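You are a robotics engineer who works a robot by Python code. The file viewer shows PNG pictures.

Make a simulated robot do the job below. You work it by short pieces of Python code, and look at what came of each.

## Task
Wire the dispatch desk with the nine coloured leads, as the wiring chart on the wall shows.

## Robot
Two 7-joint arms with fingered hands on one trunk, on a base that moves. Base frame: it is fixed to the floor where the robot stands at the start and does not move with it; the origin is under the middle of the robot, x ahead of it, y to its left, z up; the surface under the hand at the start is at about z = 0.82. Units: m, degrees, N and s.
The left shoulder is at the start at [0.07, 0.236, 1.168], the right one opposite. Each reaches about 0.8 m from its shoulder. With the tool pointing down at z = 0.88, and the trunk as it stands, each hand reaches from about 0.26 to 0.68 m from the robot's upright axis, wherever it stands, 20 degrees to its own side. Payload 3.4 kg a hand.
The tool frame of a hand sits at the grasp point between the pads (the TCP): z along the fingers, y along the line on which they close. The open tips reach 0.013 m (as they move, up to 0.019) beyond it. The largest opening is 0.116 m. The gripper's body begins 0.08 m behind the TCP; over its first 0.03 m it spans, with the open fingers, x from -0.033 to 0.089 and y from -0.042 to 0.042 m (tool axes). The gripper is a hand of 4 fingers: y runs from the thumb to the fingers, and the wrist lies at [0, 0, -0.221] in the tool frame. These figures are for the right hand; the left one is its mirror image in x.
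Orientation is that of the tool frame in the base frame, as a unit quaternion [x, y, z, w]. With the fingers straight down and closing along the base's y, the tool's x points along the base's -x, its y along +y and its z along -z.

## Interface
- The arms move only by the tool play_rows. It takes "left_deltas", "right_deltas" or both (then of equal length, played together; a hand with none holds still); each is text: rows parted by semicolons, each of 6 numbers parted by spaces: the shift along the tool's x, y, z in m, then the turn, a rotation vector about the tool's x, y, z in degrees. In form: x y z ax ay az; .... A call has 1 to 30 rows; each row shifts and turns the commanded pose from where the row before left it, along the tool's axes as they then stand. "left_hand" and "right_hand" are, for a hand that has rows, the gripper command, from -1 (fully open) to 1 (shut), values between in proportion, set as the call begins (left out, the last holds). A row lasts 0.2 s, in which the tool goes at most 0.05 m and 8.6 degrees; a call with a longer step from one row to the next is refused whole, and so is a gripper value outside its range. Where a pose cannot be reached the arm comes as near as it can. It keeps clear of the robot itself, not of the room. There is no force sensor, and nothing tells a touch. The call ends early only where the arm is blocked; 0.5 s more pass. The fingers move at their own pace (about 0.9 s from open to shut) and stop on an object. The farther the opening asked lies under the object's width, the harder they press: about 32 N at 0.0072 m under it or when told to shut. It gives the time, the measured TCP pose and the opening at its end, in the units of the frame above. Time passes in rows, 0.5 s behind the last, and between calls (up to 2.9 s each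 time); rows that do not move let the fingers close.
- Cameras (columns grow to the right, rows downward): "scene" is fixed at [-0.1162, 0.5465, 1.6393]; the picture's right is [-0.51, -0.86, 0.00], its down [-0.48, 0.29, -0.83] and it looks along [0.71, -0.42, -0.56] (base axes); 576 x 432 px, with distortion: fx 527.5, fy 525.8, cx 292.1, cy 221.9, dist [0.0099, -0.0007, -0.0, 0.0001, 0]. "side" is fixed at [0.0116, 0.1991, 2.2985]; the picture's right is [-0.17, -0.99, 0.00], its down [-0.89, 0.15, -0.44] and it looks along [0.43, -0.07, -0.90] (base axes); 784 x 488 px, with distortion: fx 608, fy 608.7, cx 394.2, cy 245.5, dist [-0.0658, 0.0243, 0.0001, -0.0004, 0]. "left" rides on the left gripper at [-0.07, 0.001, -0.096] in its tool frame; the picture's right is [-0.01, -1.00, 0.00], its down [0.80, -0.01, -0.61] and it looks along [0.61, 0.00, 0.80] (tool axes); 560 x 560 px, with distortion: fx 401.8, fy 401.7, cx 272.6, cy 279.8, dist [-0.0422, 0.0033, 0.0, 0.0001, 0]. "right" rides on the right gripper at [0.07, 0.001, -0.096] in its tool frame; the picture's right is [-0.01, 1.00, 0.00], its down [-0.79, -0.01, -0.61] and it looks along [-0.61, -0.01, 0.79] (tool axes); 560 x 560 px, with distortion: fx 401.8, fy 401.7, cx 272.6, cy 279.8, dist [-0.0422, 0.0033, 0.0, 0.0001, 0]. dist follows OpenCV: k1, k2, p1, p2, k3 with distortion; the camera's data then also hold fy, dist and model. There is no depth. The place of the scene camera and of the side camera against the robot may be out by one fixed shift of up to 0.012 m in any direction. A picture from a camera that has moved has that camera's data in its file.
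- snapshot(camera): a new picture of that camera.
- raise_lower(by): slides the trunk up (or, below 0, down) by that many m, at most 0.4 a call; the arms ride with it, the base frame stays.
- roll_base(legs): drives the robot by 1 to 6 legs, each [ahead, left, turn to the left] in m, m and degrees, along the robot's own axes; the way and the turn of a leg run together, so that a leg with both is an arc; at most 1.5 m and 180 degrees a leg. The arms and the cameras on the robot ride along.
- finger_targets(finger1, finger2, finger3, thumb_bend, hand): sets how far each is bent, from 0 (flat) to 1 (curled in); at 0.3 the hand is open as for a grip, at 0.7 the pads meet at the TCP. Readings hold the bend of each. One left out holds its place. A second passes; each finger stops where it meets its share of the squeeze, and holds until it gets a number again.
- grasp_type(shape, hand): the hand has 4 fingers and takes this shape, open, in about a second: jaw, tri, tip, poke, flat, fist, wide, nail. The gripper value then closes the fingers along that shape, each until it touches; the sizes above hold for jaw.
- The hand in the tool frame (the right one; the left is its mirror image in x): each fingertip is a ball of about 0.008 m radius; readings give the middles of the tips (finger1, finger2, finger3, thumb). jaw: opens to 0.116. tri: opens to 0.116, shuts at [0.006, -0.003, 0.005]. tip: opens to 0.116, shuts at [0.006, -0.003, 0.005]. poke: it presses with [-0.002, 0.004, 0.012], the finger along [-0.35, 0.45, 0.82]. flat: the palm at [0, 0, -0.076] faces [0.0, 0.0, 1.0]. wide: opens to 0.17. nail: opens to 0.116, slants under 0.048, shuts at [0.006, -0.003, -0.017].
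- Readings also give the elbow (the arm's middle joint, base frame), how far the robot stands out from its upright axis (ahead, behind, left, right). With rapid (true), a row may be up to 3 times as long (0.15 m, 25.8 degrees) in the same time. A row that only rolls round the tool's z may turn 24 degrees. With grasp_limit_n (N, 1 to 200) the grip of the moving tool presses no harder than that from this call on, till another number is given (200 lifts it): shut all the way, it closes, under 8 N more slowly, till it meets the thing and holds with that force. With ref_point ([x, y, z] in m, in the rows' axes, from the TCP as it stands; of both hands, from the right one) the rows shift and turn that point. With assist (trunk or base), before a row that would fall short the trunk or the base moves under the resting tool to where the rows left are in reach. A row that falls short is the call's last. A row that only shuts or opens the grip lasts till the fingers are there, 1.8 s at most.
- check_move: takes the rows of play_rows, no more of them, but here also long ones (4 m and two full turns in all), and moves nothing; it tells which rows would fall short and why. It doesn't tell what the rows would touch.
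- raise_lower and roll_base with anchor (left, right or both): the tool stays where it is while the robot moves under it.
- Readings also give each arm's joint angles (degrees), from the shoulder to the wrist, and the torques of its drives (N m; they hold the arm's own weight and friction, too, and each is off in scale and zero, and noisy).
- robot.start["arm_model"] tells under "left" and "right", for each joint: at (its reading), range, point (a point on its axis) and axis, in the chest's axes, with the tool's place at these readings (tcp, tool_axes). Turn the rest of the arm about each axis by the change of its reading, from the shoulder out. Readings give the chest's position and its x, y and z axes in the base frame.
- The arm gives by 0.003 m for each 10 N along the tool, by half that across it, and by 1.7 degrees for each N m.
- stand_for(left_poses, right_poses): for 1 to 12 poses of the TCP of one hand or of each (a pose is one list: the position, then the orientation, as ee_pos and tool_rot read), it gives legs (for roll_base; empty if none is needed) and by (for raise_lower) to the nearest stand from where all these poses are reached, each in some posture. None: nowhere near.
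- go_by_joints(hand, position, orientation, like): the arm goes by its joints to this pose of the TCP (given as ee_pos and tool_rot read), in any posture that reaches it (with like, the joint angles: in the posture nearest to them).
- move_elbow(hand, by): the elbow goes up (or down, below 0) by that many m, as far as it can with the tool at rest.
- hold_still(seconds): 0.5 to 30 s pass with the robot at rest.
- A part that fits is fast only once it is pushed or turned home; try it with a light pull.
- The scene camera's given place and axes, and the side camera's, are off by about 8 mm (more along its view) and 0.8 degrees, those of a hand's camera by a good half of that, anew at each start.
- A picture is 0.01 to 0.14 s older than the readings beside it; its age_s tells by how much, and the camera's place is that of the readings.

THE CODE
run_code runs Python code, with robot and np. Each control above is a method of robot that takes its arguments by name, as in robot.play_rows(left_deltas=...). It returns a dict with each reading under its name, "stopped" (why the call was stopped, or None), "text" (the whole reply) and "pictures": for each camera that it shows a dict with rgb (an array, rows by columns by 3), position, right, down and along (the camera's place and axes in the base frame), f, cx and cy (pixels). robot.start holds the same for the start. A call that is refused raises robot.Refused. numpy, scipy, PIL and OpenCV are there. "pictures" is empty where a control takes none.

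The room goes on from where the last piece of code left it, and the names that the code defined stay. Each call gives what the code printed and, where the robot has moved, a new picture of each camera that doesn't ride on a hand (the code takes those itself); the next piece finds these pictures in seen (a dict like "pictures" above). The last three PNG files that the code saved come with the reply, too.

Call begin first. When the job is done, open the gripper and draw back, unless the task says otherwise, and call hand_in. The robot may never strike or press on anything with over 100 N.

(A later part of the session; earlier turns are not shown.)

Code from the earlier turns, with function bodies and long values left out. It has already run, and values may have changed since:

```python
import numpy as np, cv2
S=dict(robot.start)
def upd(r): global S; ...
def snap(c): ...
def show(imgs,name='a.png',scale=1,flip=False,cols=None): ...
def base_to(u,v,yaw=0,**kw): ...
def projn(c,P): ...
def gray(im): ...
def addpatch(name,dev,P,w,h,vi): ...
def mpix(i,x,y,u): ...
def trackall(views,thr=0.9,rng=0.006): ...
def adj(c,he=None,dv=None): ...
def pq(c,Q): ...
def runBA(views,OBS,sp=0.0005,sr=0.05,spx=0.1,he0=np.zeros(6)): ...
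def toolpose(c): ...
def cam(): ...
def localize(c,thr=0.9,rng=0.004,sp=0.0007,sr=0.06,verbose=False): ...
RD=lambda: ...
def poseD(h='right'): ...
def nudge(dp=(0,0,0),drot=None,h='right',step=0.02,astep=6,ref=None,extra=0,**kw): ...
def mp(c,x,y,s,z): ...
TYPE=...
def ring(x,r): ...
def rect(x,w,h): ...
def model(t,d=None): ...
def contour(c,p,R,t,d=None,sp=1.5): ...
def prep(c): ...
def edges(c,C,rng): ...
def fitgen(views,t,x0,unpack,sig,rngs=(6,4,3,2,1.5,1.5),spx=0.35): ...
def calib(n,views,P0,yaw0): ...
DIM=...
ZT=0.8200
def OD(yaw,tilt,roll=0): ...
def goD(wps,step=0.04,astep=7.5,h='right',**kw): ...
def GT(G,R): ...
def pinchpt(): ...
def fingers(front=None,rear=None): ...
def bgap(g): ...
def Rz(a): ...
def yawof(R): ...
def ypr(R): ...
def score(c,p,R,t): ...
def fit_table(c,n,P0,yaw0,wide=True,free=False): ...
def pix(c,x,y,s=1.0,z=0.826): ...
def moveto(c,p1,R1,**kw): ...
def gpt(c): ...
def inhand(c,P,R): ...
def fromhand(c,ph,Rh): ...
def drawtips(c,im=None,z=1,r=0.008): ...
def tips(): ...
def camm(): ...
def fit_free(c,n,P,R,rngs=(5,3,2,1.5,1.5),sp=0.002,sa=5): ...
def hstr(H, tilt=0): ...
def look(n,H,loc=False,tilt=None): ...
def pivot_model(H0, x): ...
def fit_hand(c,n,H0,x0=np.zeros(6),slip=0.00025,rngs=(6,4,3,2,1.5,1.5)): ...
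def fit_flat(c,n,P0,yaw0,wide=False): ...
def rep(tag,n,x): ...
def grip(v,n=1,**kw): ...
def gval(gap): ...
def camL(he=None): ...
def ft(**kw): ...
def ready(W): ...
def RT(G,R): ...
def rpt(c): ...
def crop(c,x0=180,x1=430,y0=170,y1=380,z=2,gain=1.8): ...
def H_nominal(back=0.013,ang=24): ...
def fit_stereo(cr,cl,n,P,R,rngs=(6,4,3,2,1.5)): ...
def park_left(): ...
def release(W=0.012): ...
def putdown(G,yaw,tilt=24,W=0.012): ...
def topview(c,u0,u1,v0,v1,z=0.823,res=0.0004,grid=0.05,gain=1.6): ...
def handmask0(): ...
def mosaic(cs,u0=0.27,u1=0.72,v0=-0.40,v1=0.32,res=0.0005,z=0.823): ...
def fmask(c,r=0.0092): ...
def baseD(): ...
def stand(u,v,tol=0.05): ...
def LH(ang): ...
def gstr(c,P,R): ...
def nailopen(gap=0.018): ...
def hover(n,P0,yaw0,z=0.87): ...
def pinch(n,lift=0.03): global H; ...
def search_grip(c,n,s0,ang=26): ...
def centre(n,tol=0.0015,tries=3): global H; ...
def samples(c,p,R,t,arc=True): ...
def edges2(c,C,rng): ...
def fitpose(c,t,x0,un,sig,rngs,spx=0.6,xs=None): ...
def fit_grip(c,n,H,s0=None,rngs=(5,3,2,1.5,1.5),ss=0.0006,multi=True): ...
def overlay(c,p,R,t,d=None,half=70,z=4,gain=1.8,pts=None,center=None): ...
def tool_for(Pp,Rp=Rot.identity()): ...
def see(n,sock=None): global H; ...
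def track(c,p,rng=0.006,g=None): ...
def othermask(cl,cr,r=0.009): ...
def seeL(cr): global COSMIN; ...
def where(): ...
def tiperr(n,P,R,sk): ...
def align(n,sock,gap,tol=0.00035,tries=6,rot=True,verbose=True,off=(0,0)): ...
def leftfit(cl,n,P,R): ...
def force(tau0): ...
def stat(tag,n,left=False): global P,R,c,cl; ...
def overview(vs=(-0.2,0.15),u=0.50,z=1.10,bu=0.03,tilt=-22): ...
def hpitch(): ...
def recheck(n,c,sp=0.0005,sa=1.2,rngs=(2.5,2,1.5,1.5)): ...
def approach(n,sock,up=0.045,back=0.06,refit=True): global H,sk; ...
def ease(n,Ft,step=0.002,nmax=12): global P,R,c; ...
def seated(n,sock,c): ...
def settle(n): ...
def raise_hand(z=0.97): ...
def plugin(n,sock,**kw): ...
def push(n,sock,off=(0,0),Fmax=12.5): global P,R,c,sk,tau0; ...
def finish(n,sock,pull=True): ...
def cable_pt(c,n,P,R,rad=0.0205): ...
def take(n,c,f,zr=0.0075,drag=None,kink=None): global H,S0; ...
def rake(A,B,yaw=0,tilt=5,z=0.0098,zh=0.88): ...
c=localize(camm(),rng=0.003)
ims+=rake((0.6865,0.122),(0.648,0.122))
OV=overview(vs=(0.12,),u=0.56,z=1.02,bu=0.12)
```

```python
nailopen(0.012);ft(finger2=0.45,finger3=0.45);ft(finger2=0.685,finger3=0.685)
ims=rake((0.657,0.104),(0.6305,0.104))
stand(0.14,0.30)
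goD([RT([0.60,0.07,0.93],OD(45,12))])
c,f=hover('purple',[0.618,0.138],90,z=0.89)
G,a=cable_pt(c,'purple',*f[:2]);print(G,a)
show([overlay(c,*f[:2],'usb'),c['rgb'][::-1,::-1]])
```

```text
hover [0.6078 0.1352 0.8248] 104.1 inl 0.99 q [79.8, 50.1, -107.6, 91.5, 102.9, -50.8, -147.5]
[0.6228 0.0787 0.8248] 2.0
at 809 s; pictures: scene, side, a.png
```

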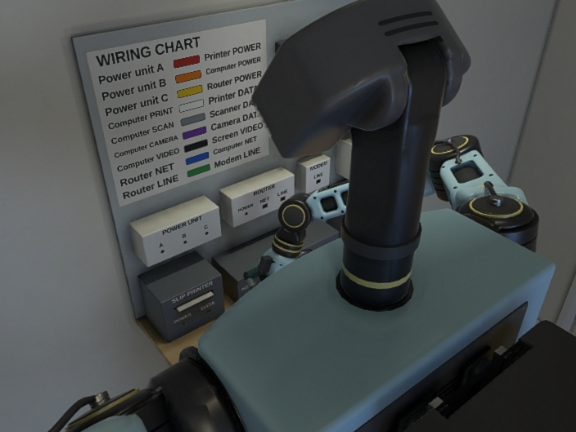

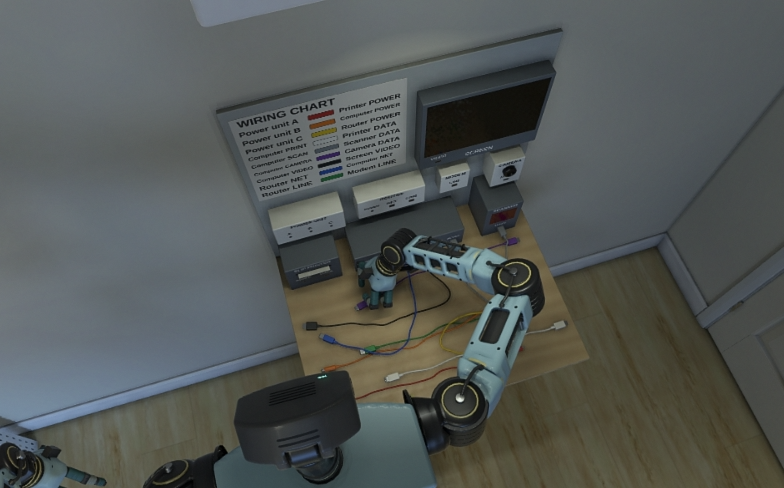

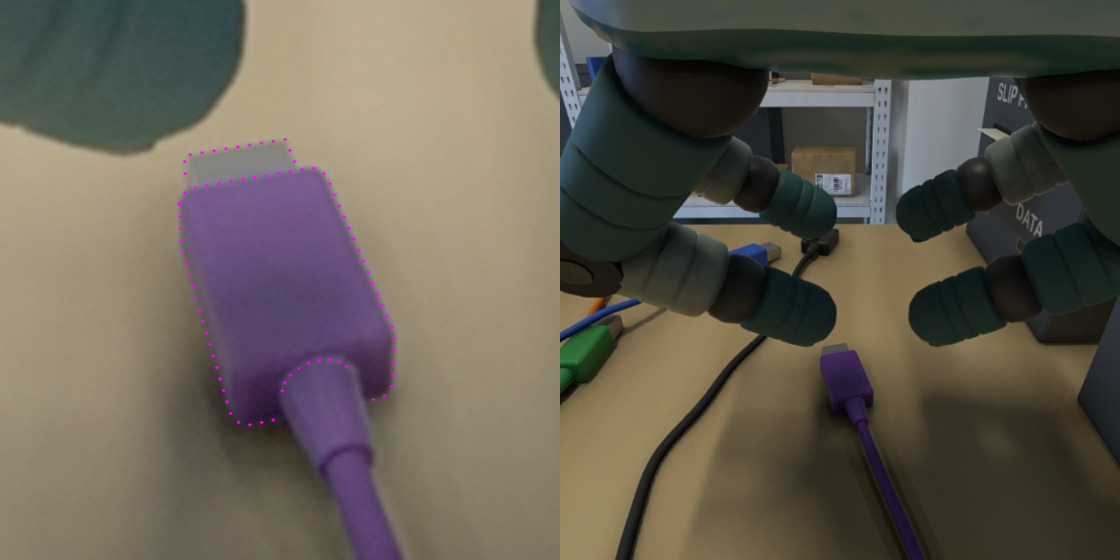

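```python
base_to(0.16,0.37,anchor='right');print(S['right_joint angles'])
c,f=hover('purple',f[0],104)
ims=take('purple',c,f);ims+=settle('purple');print(S['right_joint angles']);show(ims)
```

```text
[79.5, 62.4, -107.6, 92.2, 107.2, -53.5, -160.8]
Traceback (most recent call last):
  File "code80", line 3, in <module>
    c,f=hover('purple',f[0],104)
        ~~~~~^^^^^^^^^^^^^^^^^^^
  File "code50", line 57, in hover
    goD(wps);c=camm();f=fit_flat(c,n,P0,yaw0,wide=True)
    ~~~^^^^^
  File "code26", line 7, in goD
    Ri=RD().inv(); return go(h,[(Ri.apply(np.array(p,float)),Ri*r) for p,r in wps],step,astep,**kw)
                          ~~^^^^^^^^^^^^^^^^^^^^^^^^^^^^^^^^^^^^^^^^^^^^^^^^^^^^^^^^^^^^^^^^^^^^^^^
  File "code9", line 12, in go
    raise RuntimeError(c['text'])
RuntimeError: right hand would fall short: row 3 (row 3: joint 7 at its end (1 is at the shoulder); short by 0.015 m and 0.0 degrees; another posture of the arm reaches the last pose; with assist the robot looks for a place from which the rows are in reach)
right fingertips at the last pose, as now bent (base frame): [[0.59, 0.153, 0.869], [0.577, 0.186, 0.883], [0.609, 0.199, 0.883], [0.621, 0.166, 0.868]]
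at 812 s; pictures: scene, side
```

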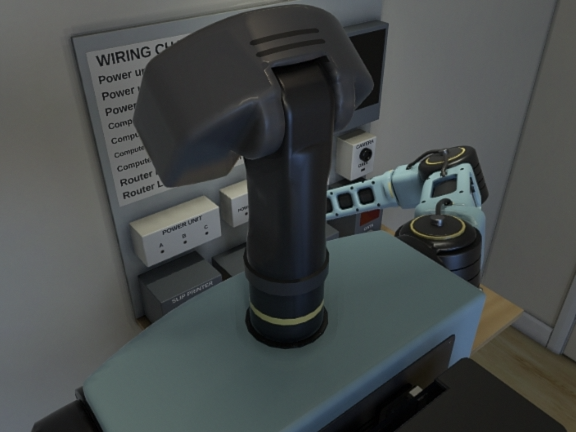

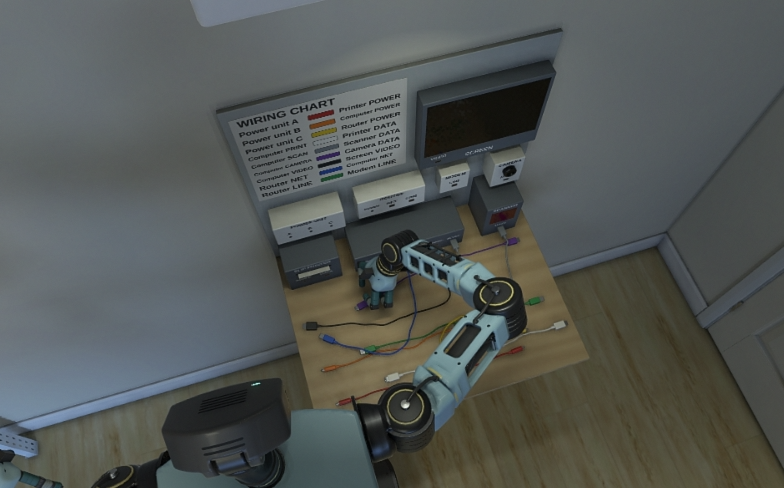

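```python
base_to(0.20,0.21,anchor='right');print(S['right_joint angles'])
c,f=hover('purple',[0.6078,0.1352],104)
ims=take('purple',c,f);ims+=settle('purple');print(S['right_joint angles']);show(ims)
```

```text
[80.8, 48.5, -110.5, 107.0, 89.0, -46.7, -125.3]
hover [0.6084 0.1366 0.8248] 104.3 inl 1.0 q [76.6, 43.9, -107.9, 99.1, 94.9, -50.9, -145.1]
kink 0.5 xr [0.0582 0.0598] zr 0.8309
centre q [ 13.6 -10.2   1. ] ypr(27) [-14.3  -0.4   5.6] lat -10.0 0.93 87 z 0.8291
centre q [13.6 -4.7  0.6] ypr(27) [-5.2 -1.1  1.9] lat -4.7 0.91 72 z 0.8287
[79.0, 35.9, -114.2, 97.8, 82.4, -54.1, -131.2]
at 828 s; pictures: scene, side, a.png
```

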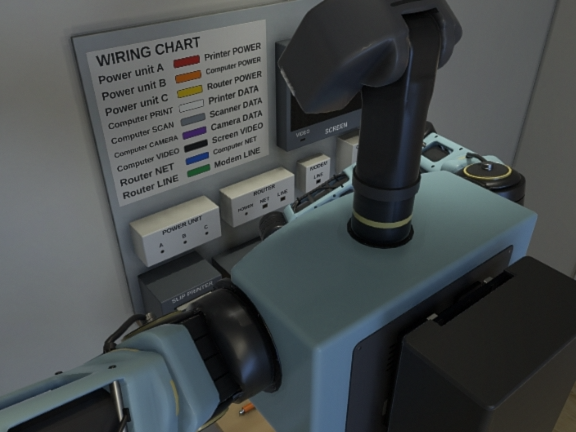

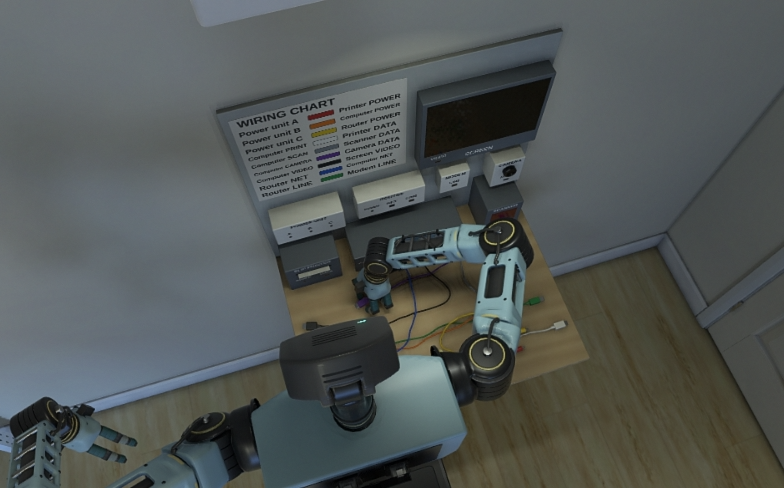

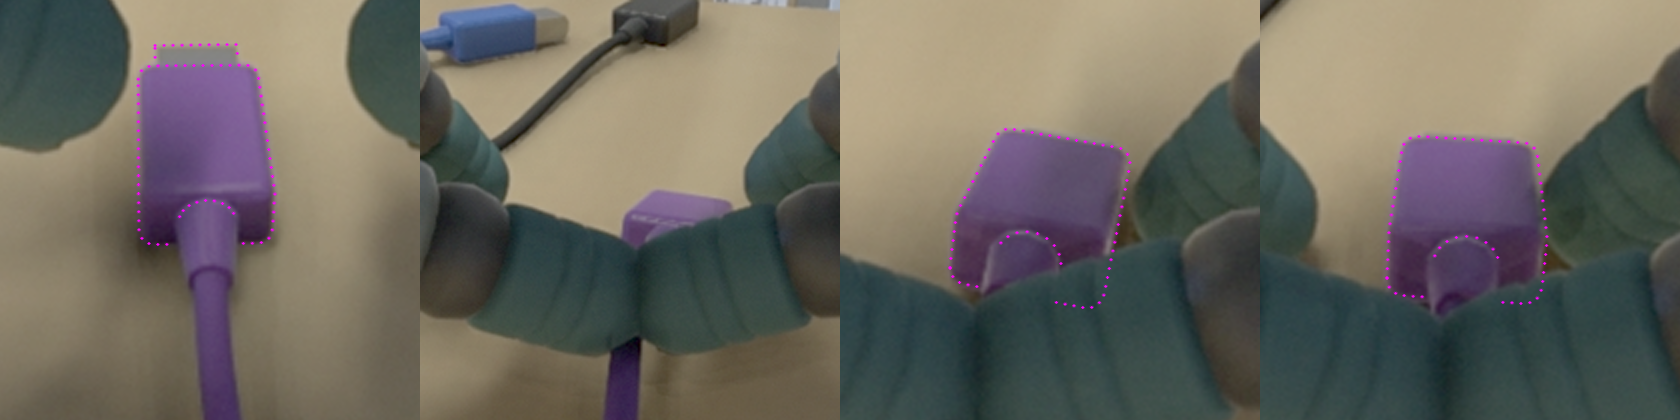

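```python
def settle(n):
    W=DIM[TYPE[n]][1]/1000;b=bgap(W+0.001)
    for k in range(3):
        ft(finger2=b,finger3=b);t=tips()
        if max(abs(t[1][1]),abs(t[2][1]))<W*500+8.5+1.8: break
    print(t[1:3]);return centre(n,tries=1)
ims=settle('purple');ims+=pinch('purple')
goD([GT([0.615,0.16,0.858],OD(92,12))],step=0.012)
base_to(0.20,0.40);print(pinchpt())
s=snap('side')['rgb'];a=cv2.resize(s[200:400,270:570],None,fx=2,fy=2,interpolation=cv2.INTER_CUBIC)
show(ims+[a])
```

```text
[[-19.1, 17.3, 4.0], [-18.6, -13.8, 4.3]]
centre q [13.4  3.   0.6] ypr(27) [ 7.2 -1.4  2.1] lat 3.0 0.98 52 z 0.8288
held q [13.4  3.  -1.3] ypr(27) [ 4.6  2.6 -0.9] 0.96 47 [[19.1, 7.1, -17.2], [-19.0, 17.3, 7.3], [-18.8, -12.1, 5.7], [18.8, -4.7, -17.1]]
[0.6187 0.3554 0.8588]
at 836 s; pictures: scene, side, a.png
```

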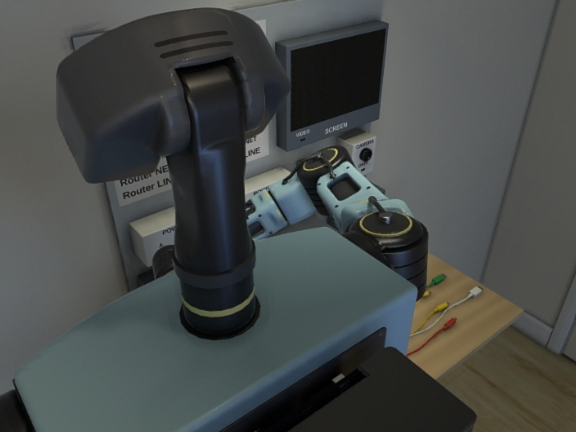

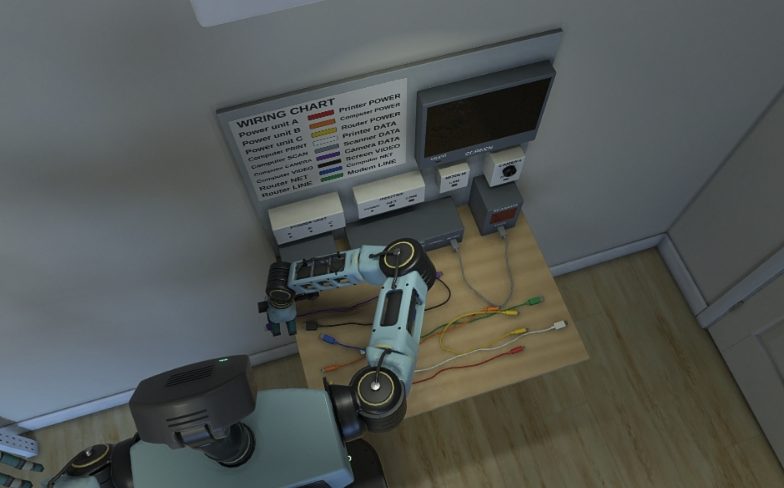

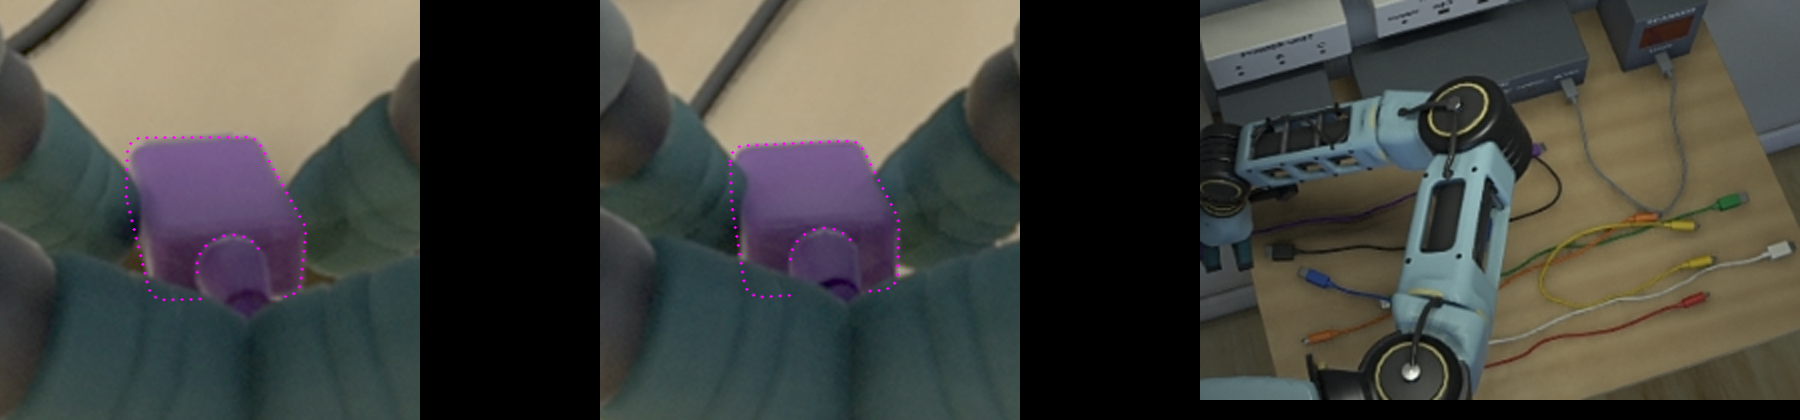

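```python
import inspect
print(poseD()[0], pinchpt(), baseD())
```

```text
[0.6193 0.3358 0.8597] [0.6187 0.3554 0.8588] [0.1996 0.3993]
at 836 s; pictures: none, as the robot has not moved
```

```python
s1=robot.snapshot(camera='side');s2=robot.snapshot(camera='scene')
show([s1['pictures']['side']['rgb'],s2['pictures']['scene']['rgb']],scale=1.25)
```

```text
at 836 s; pictures: a.png
```

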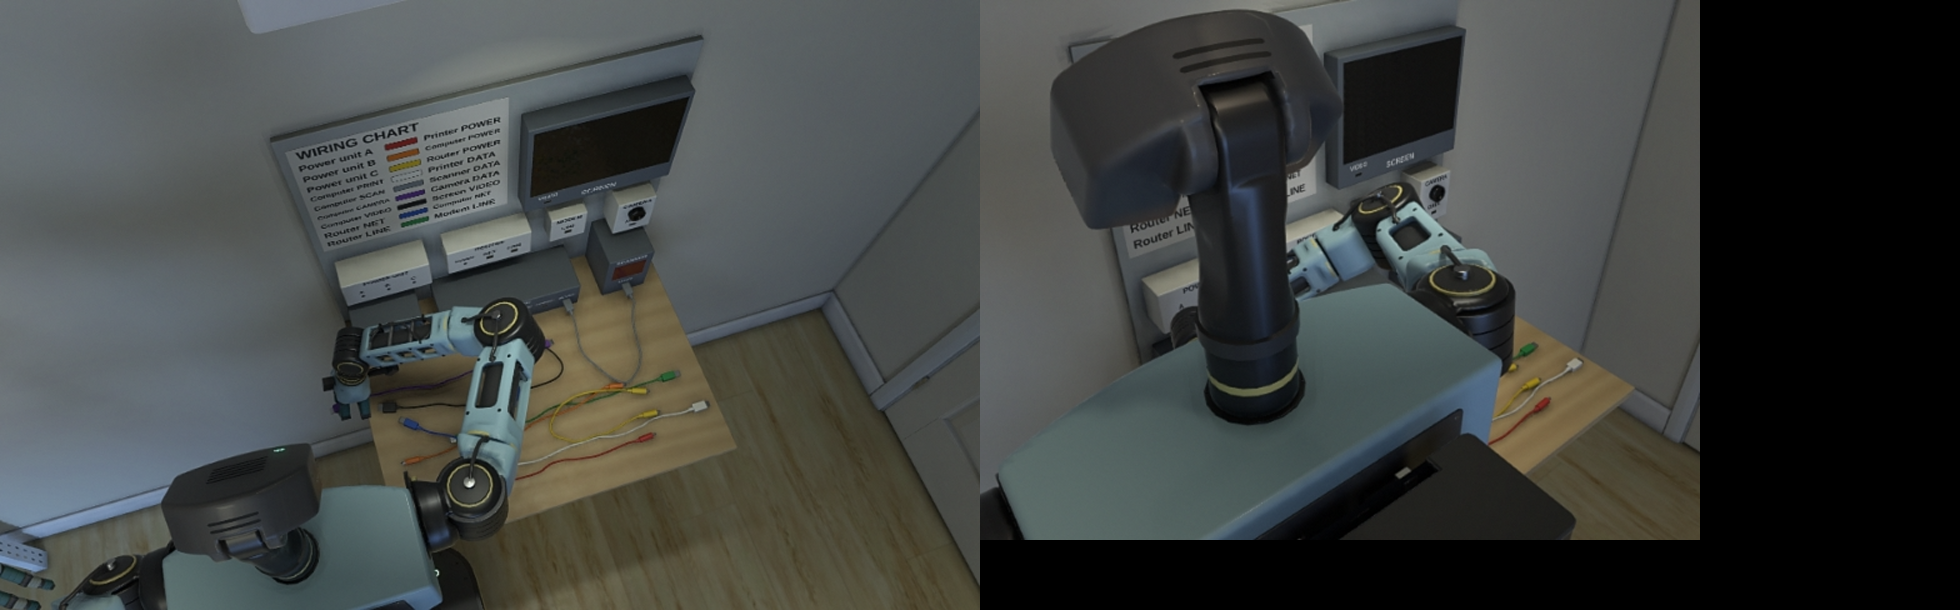

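```python
def sideimg(box=(240,200,620,420),z=2.6):
    s=robot.snapshot(camera='side')['pictures']['side']['rgb'];x0,y0,x1,y1=box
    im=cv2.resize(np.ascontiguousarray(s[y0:y1,x0:x1]),None,fx=z,fy=z,interpolation=cv2.INTER_CUBIC)
    return np.clip(255*(im/255.)**(1/1.3),0,255).astype(np.uint8)
base_to(0.20,0.53,anchor='right');print(baseD(),S['right_joint angles'],pinchpt())
i1=sideimg()
nudge((0,0.08,0),step=0.012)
i2=sideimg();print(pinchpt(),S['right_joint angles'])
show([i1,i2])
```

```text
[0.202  0.5349] [82.6, 55.2, -114.4, 106.4, 85.2, -52.9, -131.5] [0.6179 0.3551 0.8572]
[0.6189 0.4359 0.857 ] [80.5, 42.4, -111.6, 104.5, 81.5, -54.3, -118.7]
at 841 s; pictures: scene, side, a.png
```

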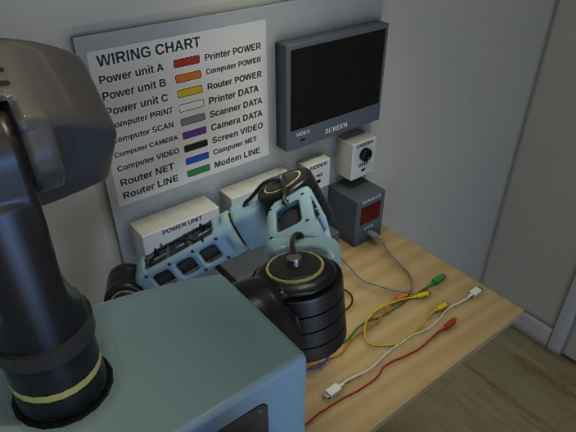

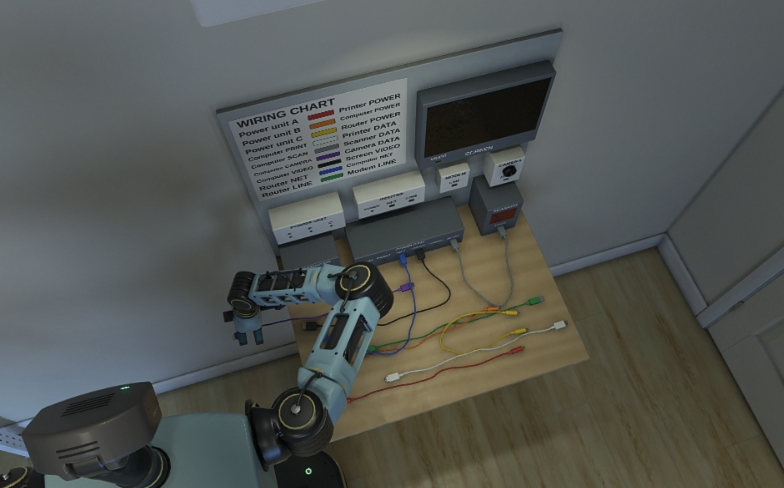

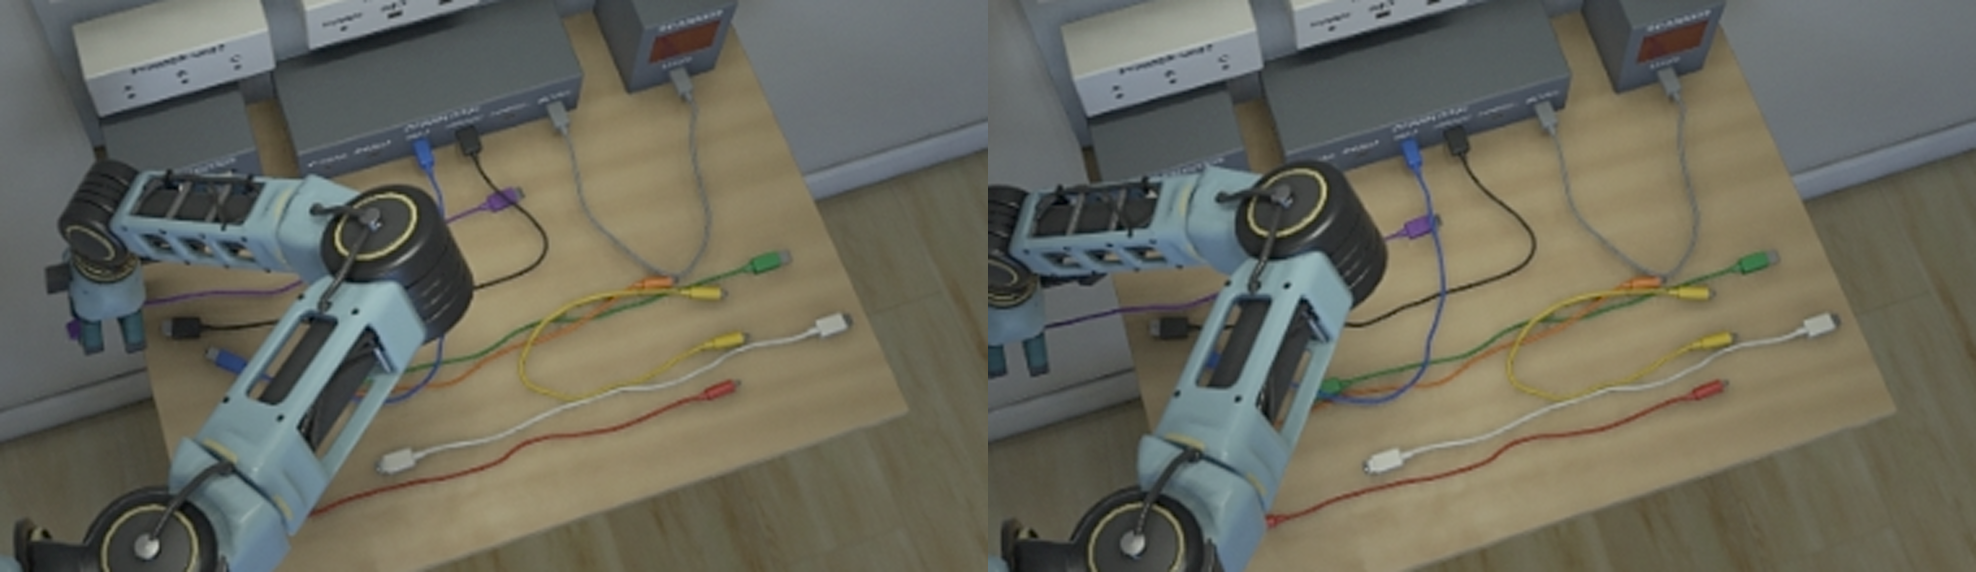

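```python
nudge((0,0.07,0.005),step=0.012)
i1=sideimg()
goD([GT([0.615,0.495,0.98],OD(88,12))],step=0.02)
base_to(0.12,0.50,anchor='right')
upd(robot.raise_lower(by=0.10));print(pinchpt(),S['right_joint angles'],S['chest'] if 'chest' in S else [k for k in S])
i2=sideimg()
show([i1,i2])
```

```text
[0.6142 0.4961 1.0798] [90.7, 23.9, -100.8, 87.9, 96.4, -68.8, -116.1] ['stopped', 'text', 'clock', 'left_ee_pos', 'left_tool_rot', 'left_gripper_width', 'left_shape', 'left_bend', 'left_fingertips', 'left_joint angles', 'left_joint torques', 'left_elbow', 'right_ee_pos', 'right_tool_rot', 'right_gripper_width', 'right_shape', 'right_bend', 'right_fingertips', 'right_joint angles', 'right_joint torques', 'right_elbow', 'trunk travel left (down, up)', 'robot x, y, heading', 'stands out', 'chest position', 'chest axes', 'pictures', 'arm_model', "right joints allow a turn about the tool's z of", "left joints allow a turn about the tool's z of", 'left hand out of reach, approached as far as the arm can']
at 849 s; pictures: scene, side, a.png
```

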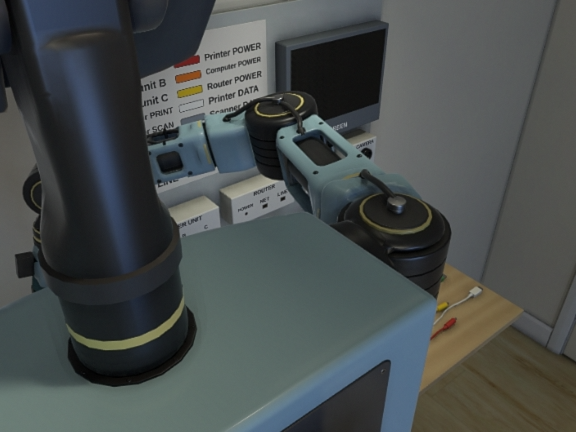

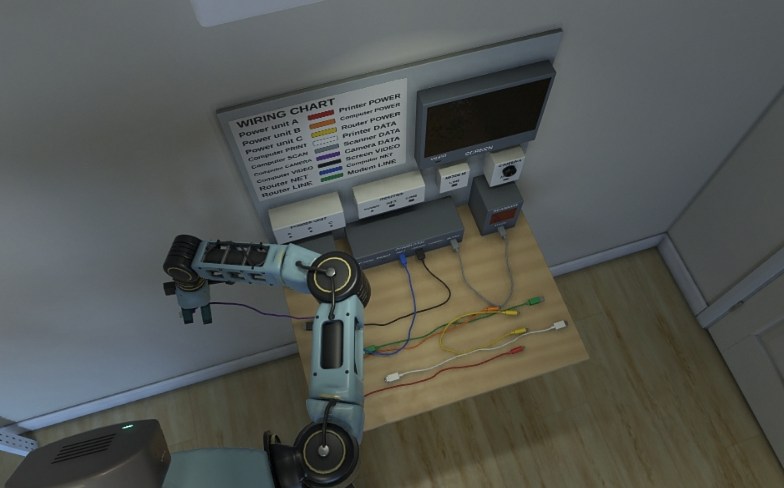

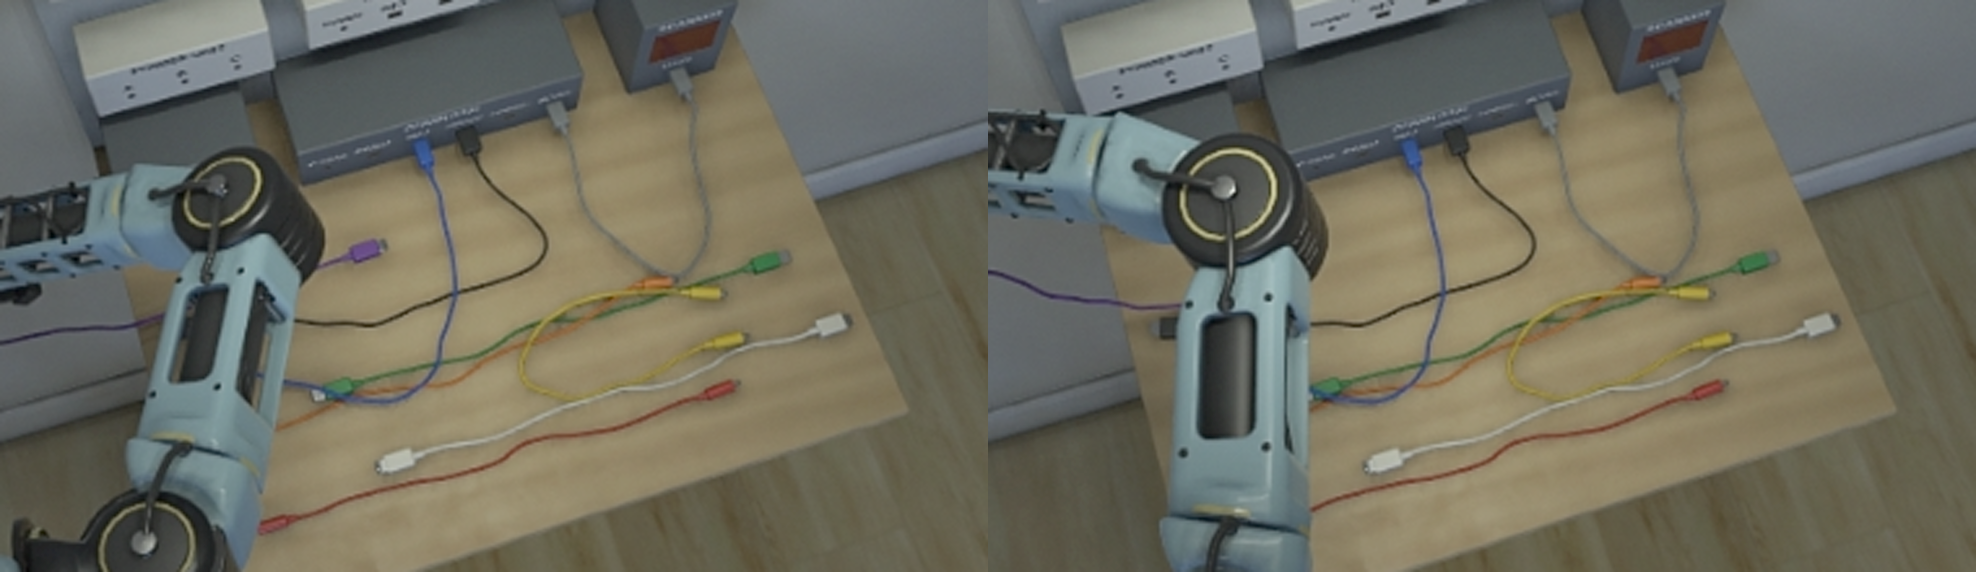

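```python
print(S['trunk travel left (down, up)'],S['chest position'])
upd(robot.raise_lower(by=0.05))
try:
    goD([GT([0.60,0.43,1.21],OD(80,12)),GT([0.59,0.33,1.30],OD(65,14))],step=0.025)
except RuntimeError as e: print('ERR',e)
print(pinchpt(),S['right_joint angles'],S['trunk travel left (down, up)'])
show([sideimg((150,150,620,420),2)])
```

```text
[-0.862, 0.078] [0.0574, 0.5126, 1.3548]
[0.5901 0.3281 1.3008] [107.8, 58.0, -91.2, 108.8, 106.8, -86.0, -103.4] [-0.912, 0.028]
at 856 s; pictures: scene, side, a.png
```

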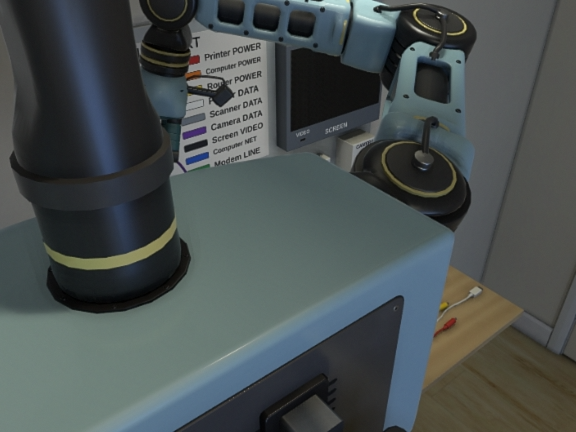

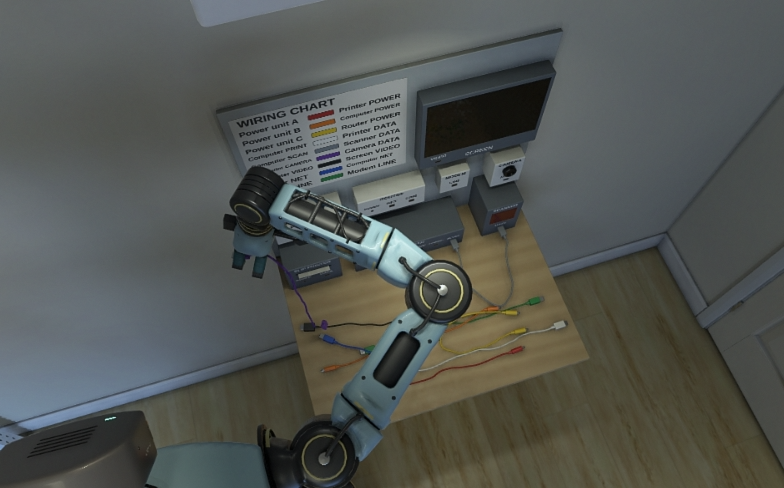

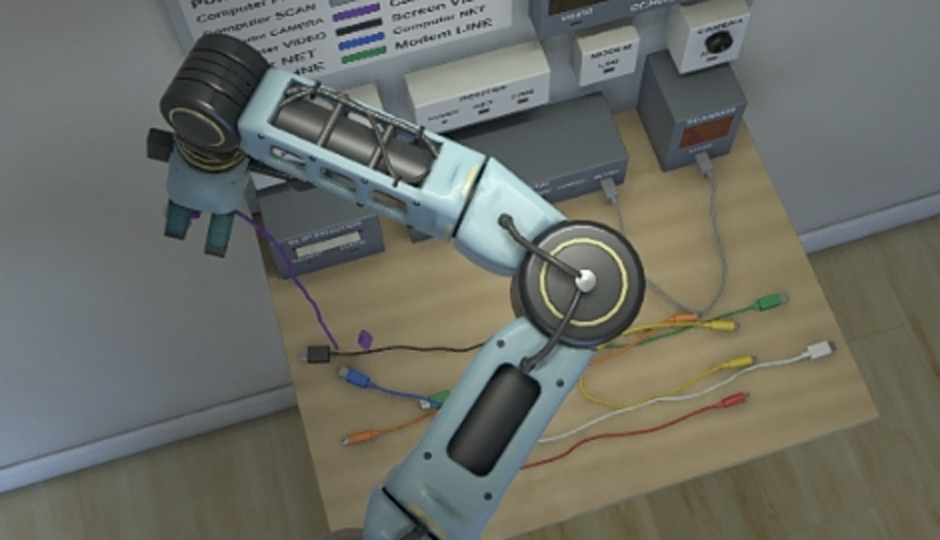

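```python
i1=sideimg((260,260,380,380),6)
upd(robot.hold_still(seconds=1.5))
i2=sideimg((260,260,380,380),6)
c=cam()
show([i1,i2,c['rgb'][::-1,::-1]])
```

```text
at 860 s; pictures: scene, side
```

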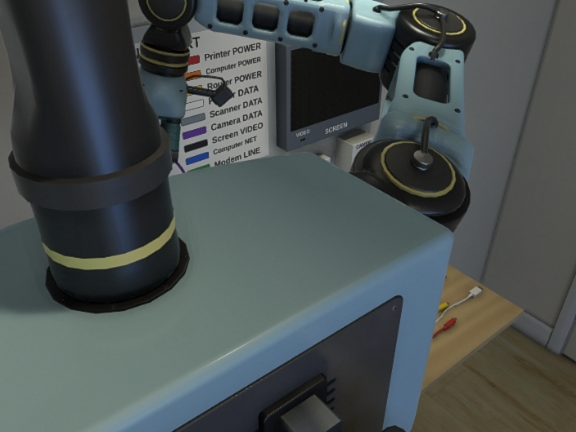

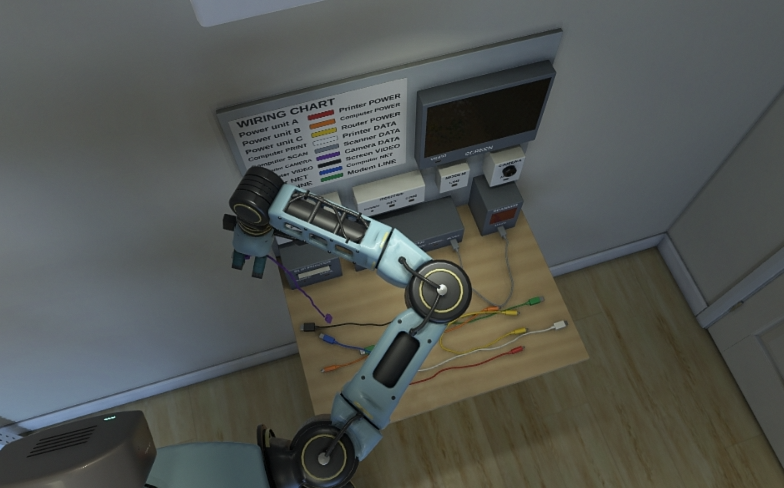

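View /a.png

```text
The path /a.png does not exist. Please provide a valid path.
```

```python
import os;print(os.getcwd())
try:
    goD([GT([0.60,0.25,1.33],OD(20,14)),GT([0.60,0.18,1.33],OD(-35,14))],step=0.015,astep=5)
except RuntimeError as e: print('ERR',e)
print(pinchpt(),S['right_joint angles'],S['trunk travel left (down, up)'])
upd(robot.hold_still(seconds=1.0))
show([sideimg((150,150,620,420),2)],name='b.png')
```

```text
/workdir/runs/start0
[0.5987 0.1789 1.3294] [119.3, 64.4, -98.5, 109.9, 94.3, -100.2, -11.4] [-0.912, 0.028]
at 869 s; pictures: scene, side, b.png
```

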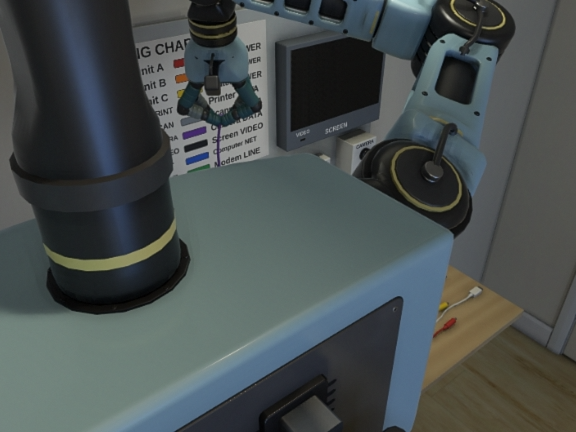

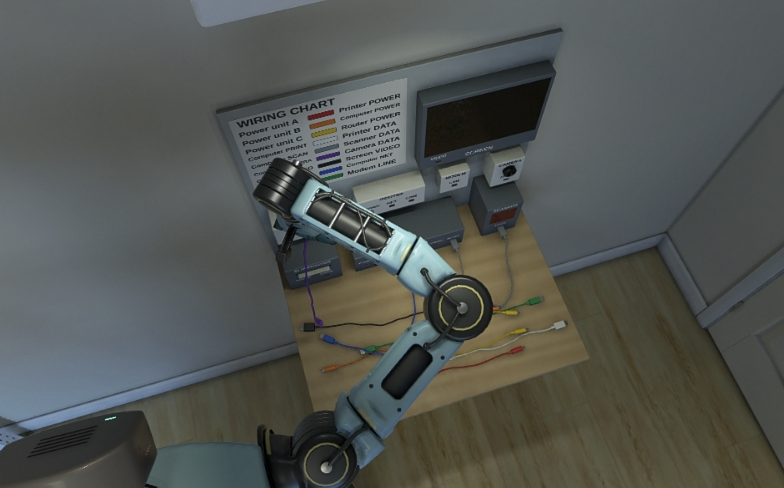

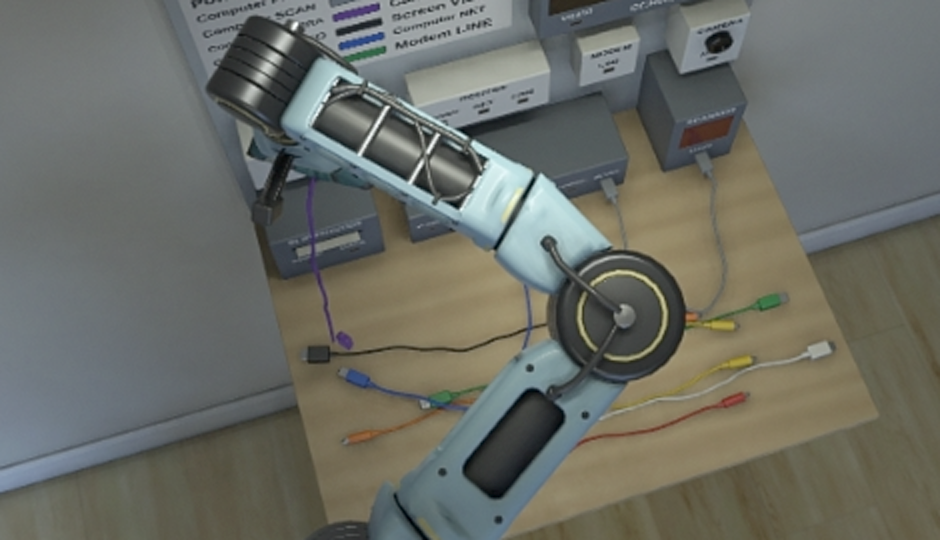

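```python
base_to(0.12,0.33,anchor='right')
try:
    goD([GT([0.625,0.09,1.33],OD(-88,12))],step=0.015,astep=4)
except RuntimeError as e: print('ERR',e)
print(pinchpt(),S['right_joint angles'],baseD())
upd(robot.hold_still(seconds=5.0))
c=cam()
show([sideimg((150,150,620,420),2),c['rgb'][::-1,::-1]],name='a.png')
```

```text
[0.6269 0.0908 1.3302] [116.4, 36.6, -101.4, 86.3, 102.0, -104.7, 44.7] [0.1187 0.3302]
at 885 s; pictures: scene, side, a.png
```

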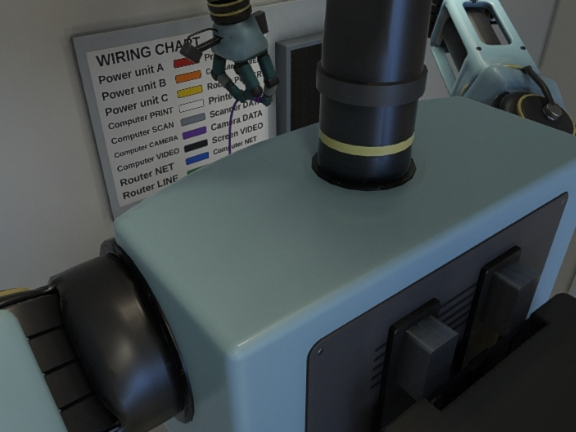

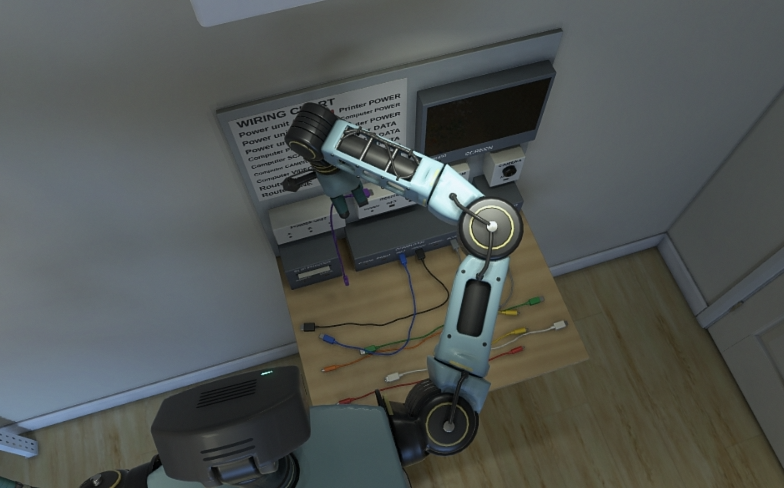

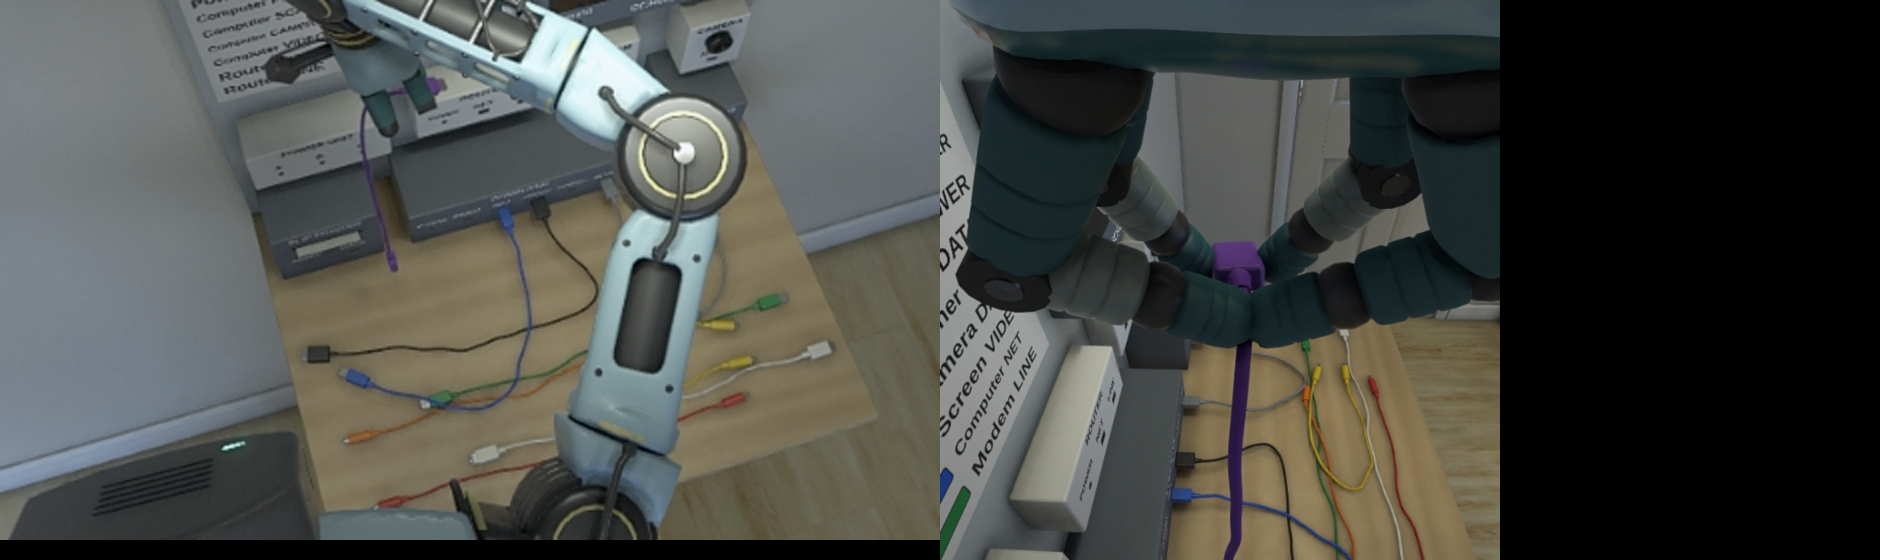

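```python
goD([GT([0.612,0.105,1.32],OD(-88,12))],step=0.006)
upd(robot.raise_lower(by=-0.05))
i0=sideimg((260,230,480,400),3)
goD([GT([0.612,0.07,1.235],OD(-88,12)),GT([0.61,0.0,1.17],OD(-88,12))],step=0.012)
i1=sideimg((260,230,480,400),3)
upd(robot.raise_lower(by=-0.03))
goD([GT([0.605,-0.08,1.07],OD(-80,14))],step=0.015)
i2=sideimg((260,230,480,400),3)
print(pinchpt(),S['right_joint angles'])
show([i0,i1,i2])
```

```text
[ 0.6048 -0.0792  1.0696] [103.9, 64.7, -114.5, 99.9, 80.7, -83.0, 25.0]
at 897 s; pictures: scene, side, a.png
```

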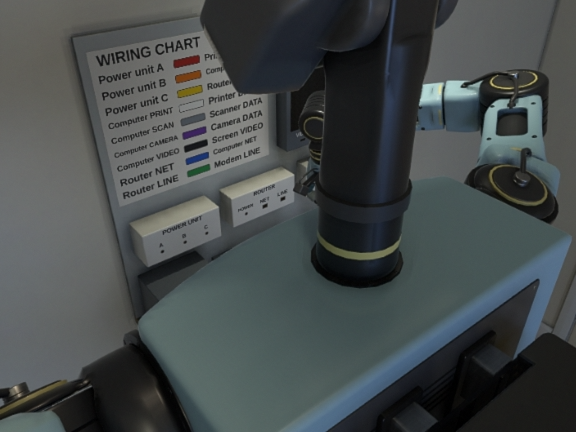

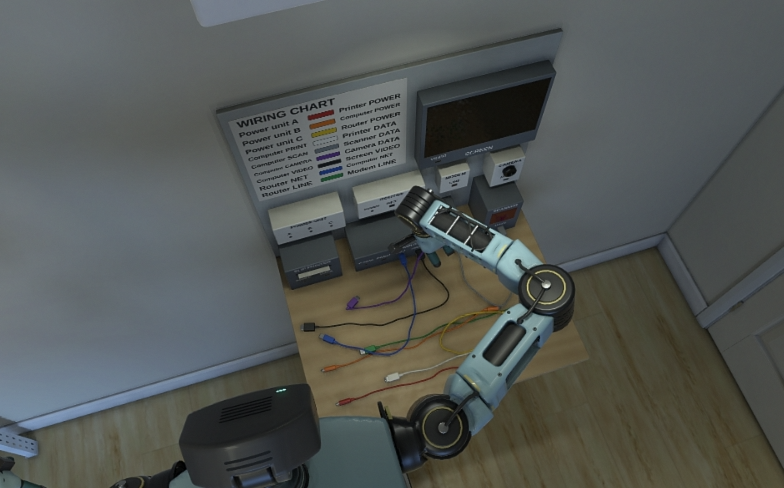

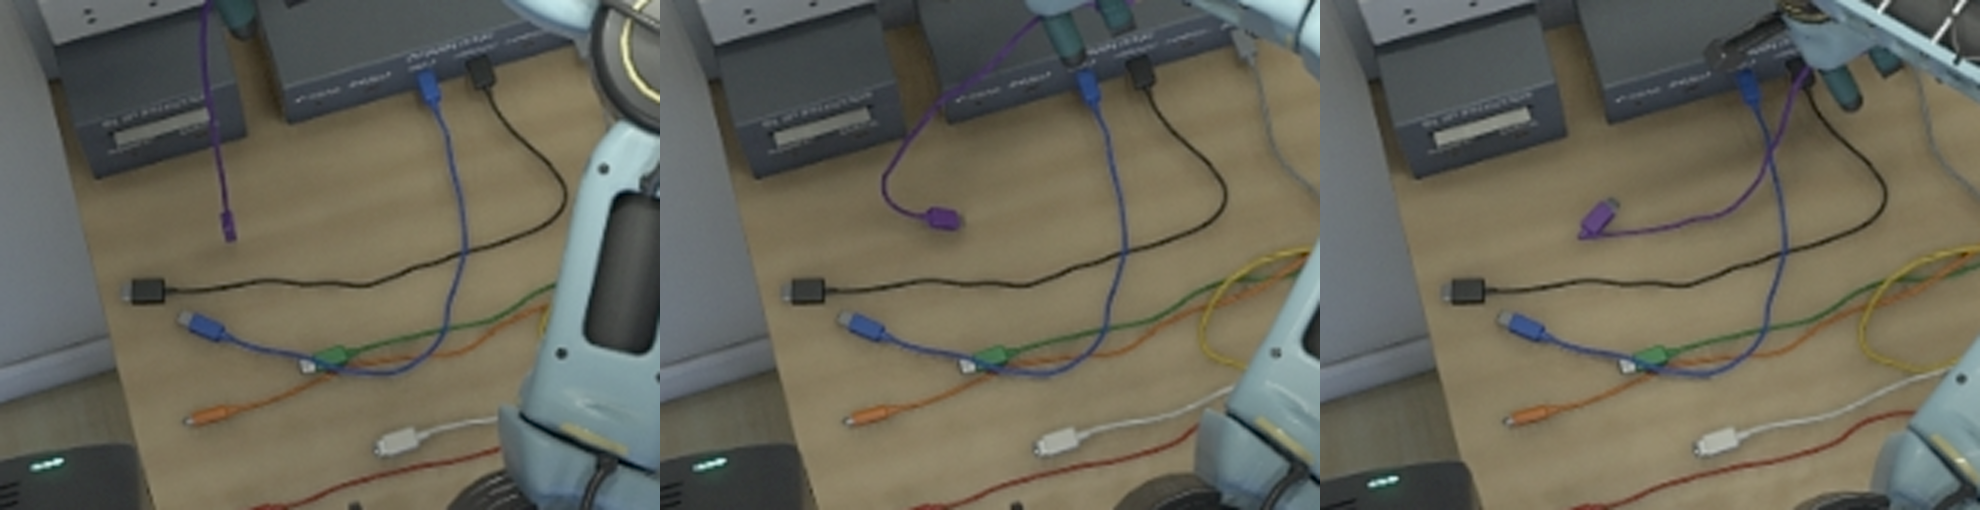

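```python
upd(robot.raise_lower(by=0.07))
goD([GT([0.61,-0.03,1.22],OD(-86,12)),GT([0.612,0.06,1.30],OD(-88,12)),GT([0.612,0.11,1.31],OD(-88,12))],step=0.012)
upd(robot.hold_still(seconds=4.0))
i0=sideimg((260,230,480,400),4)
print(pinchpt(),S['right_joint angles'],S['trunk travel left (down, up)'])
show([i0])
```

```text
[0.6096 0.1108 1.3113] [116.2, 36.6, -101.2, 91.2, 103.2, -103.3, 49.9] [-0.903, 0.037]
at 911 s; pictures: scene, side, a.png
```

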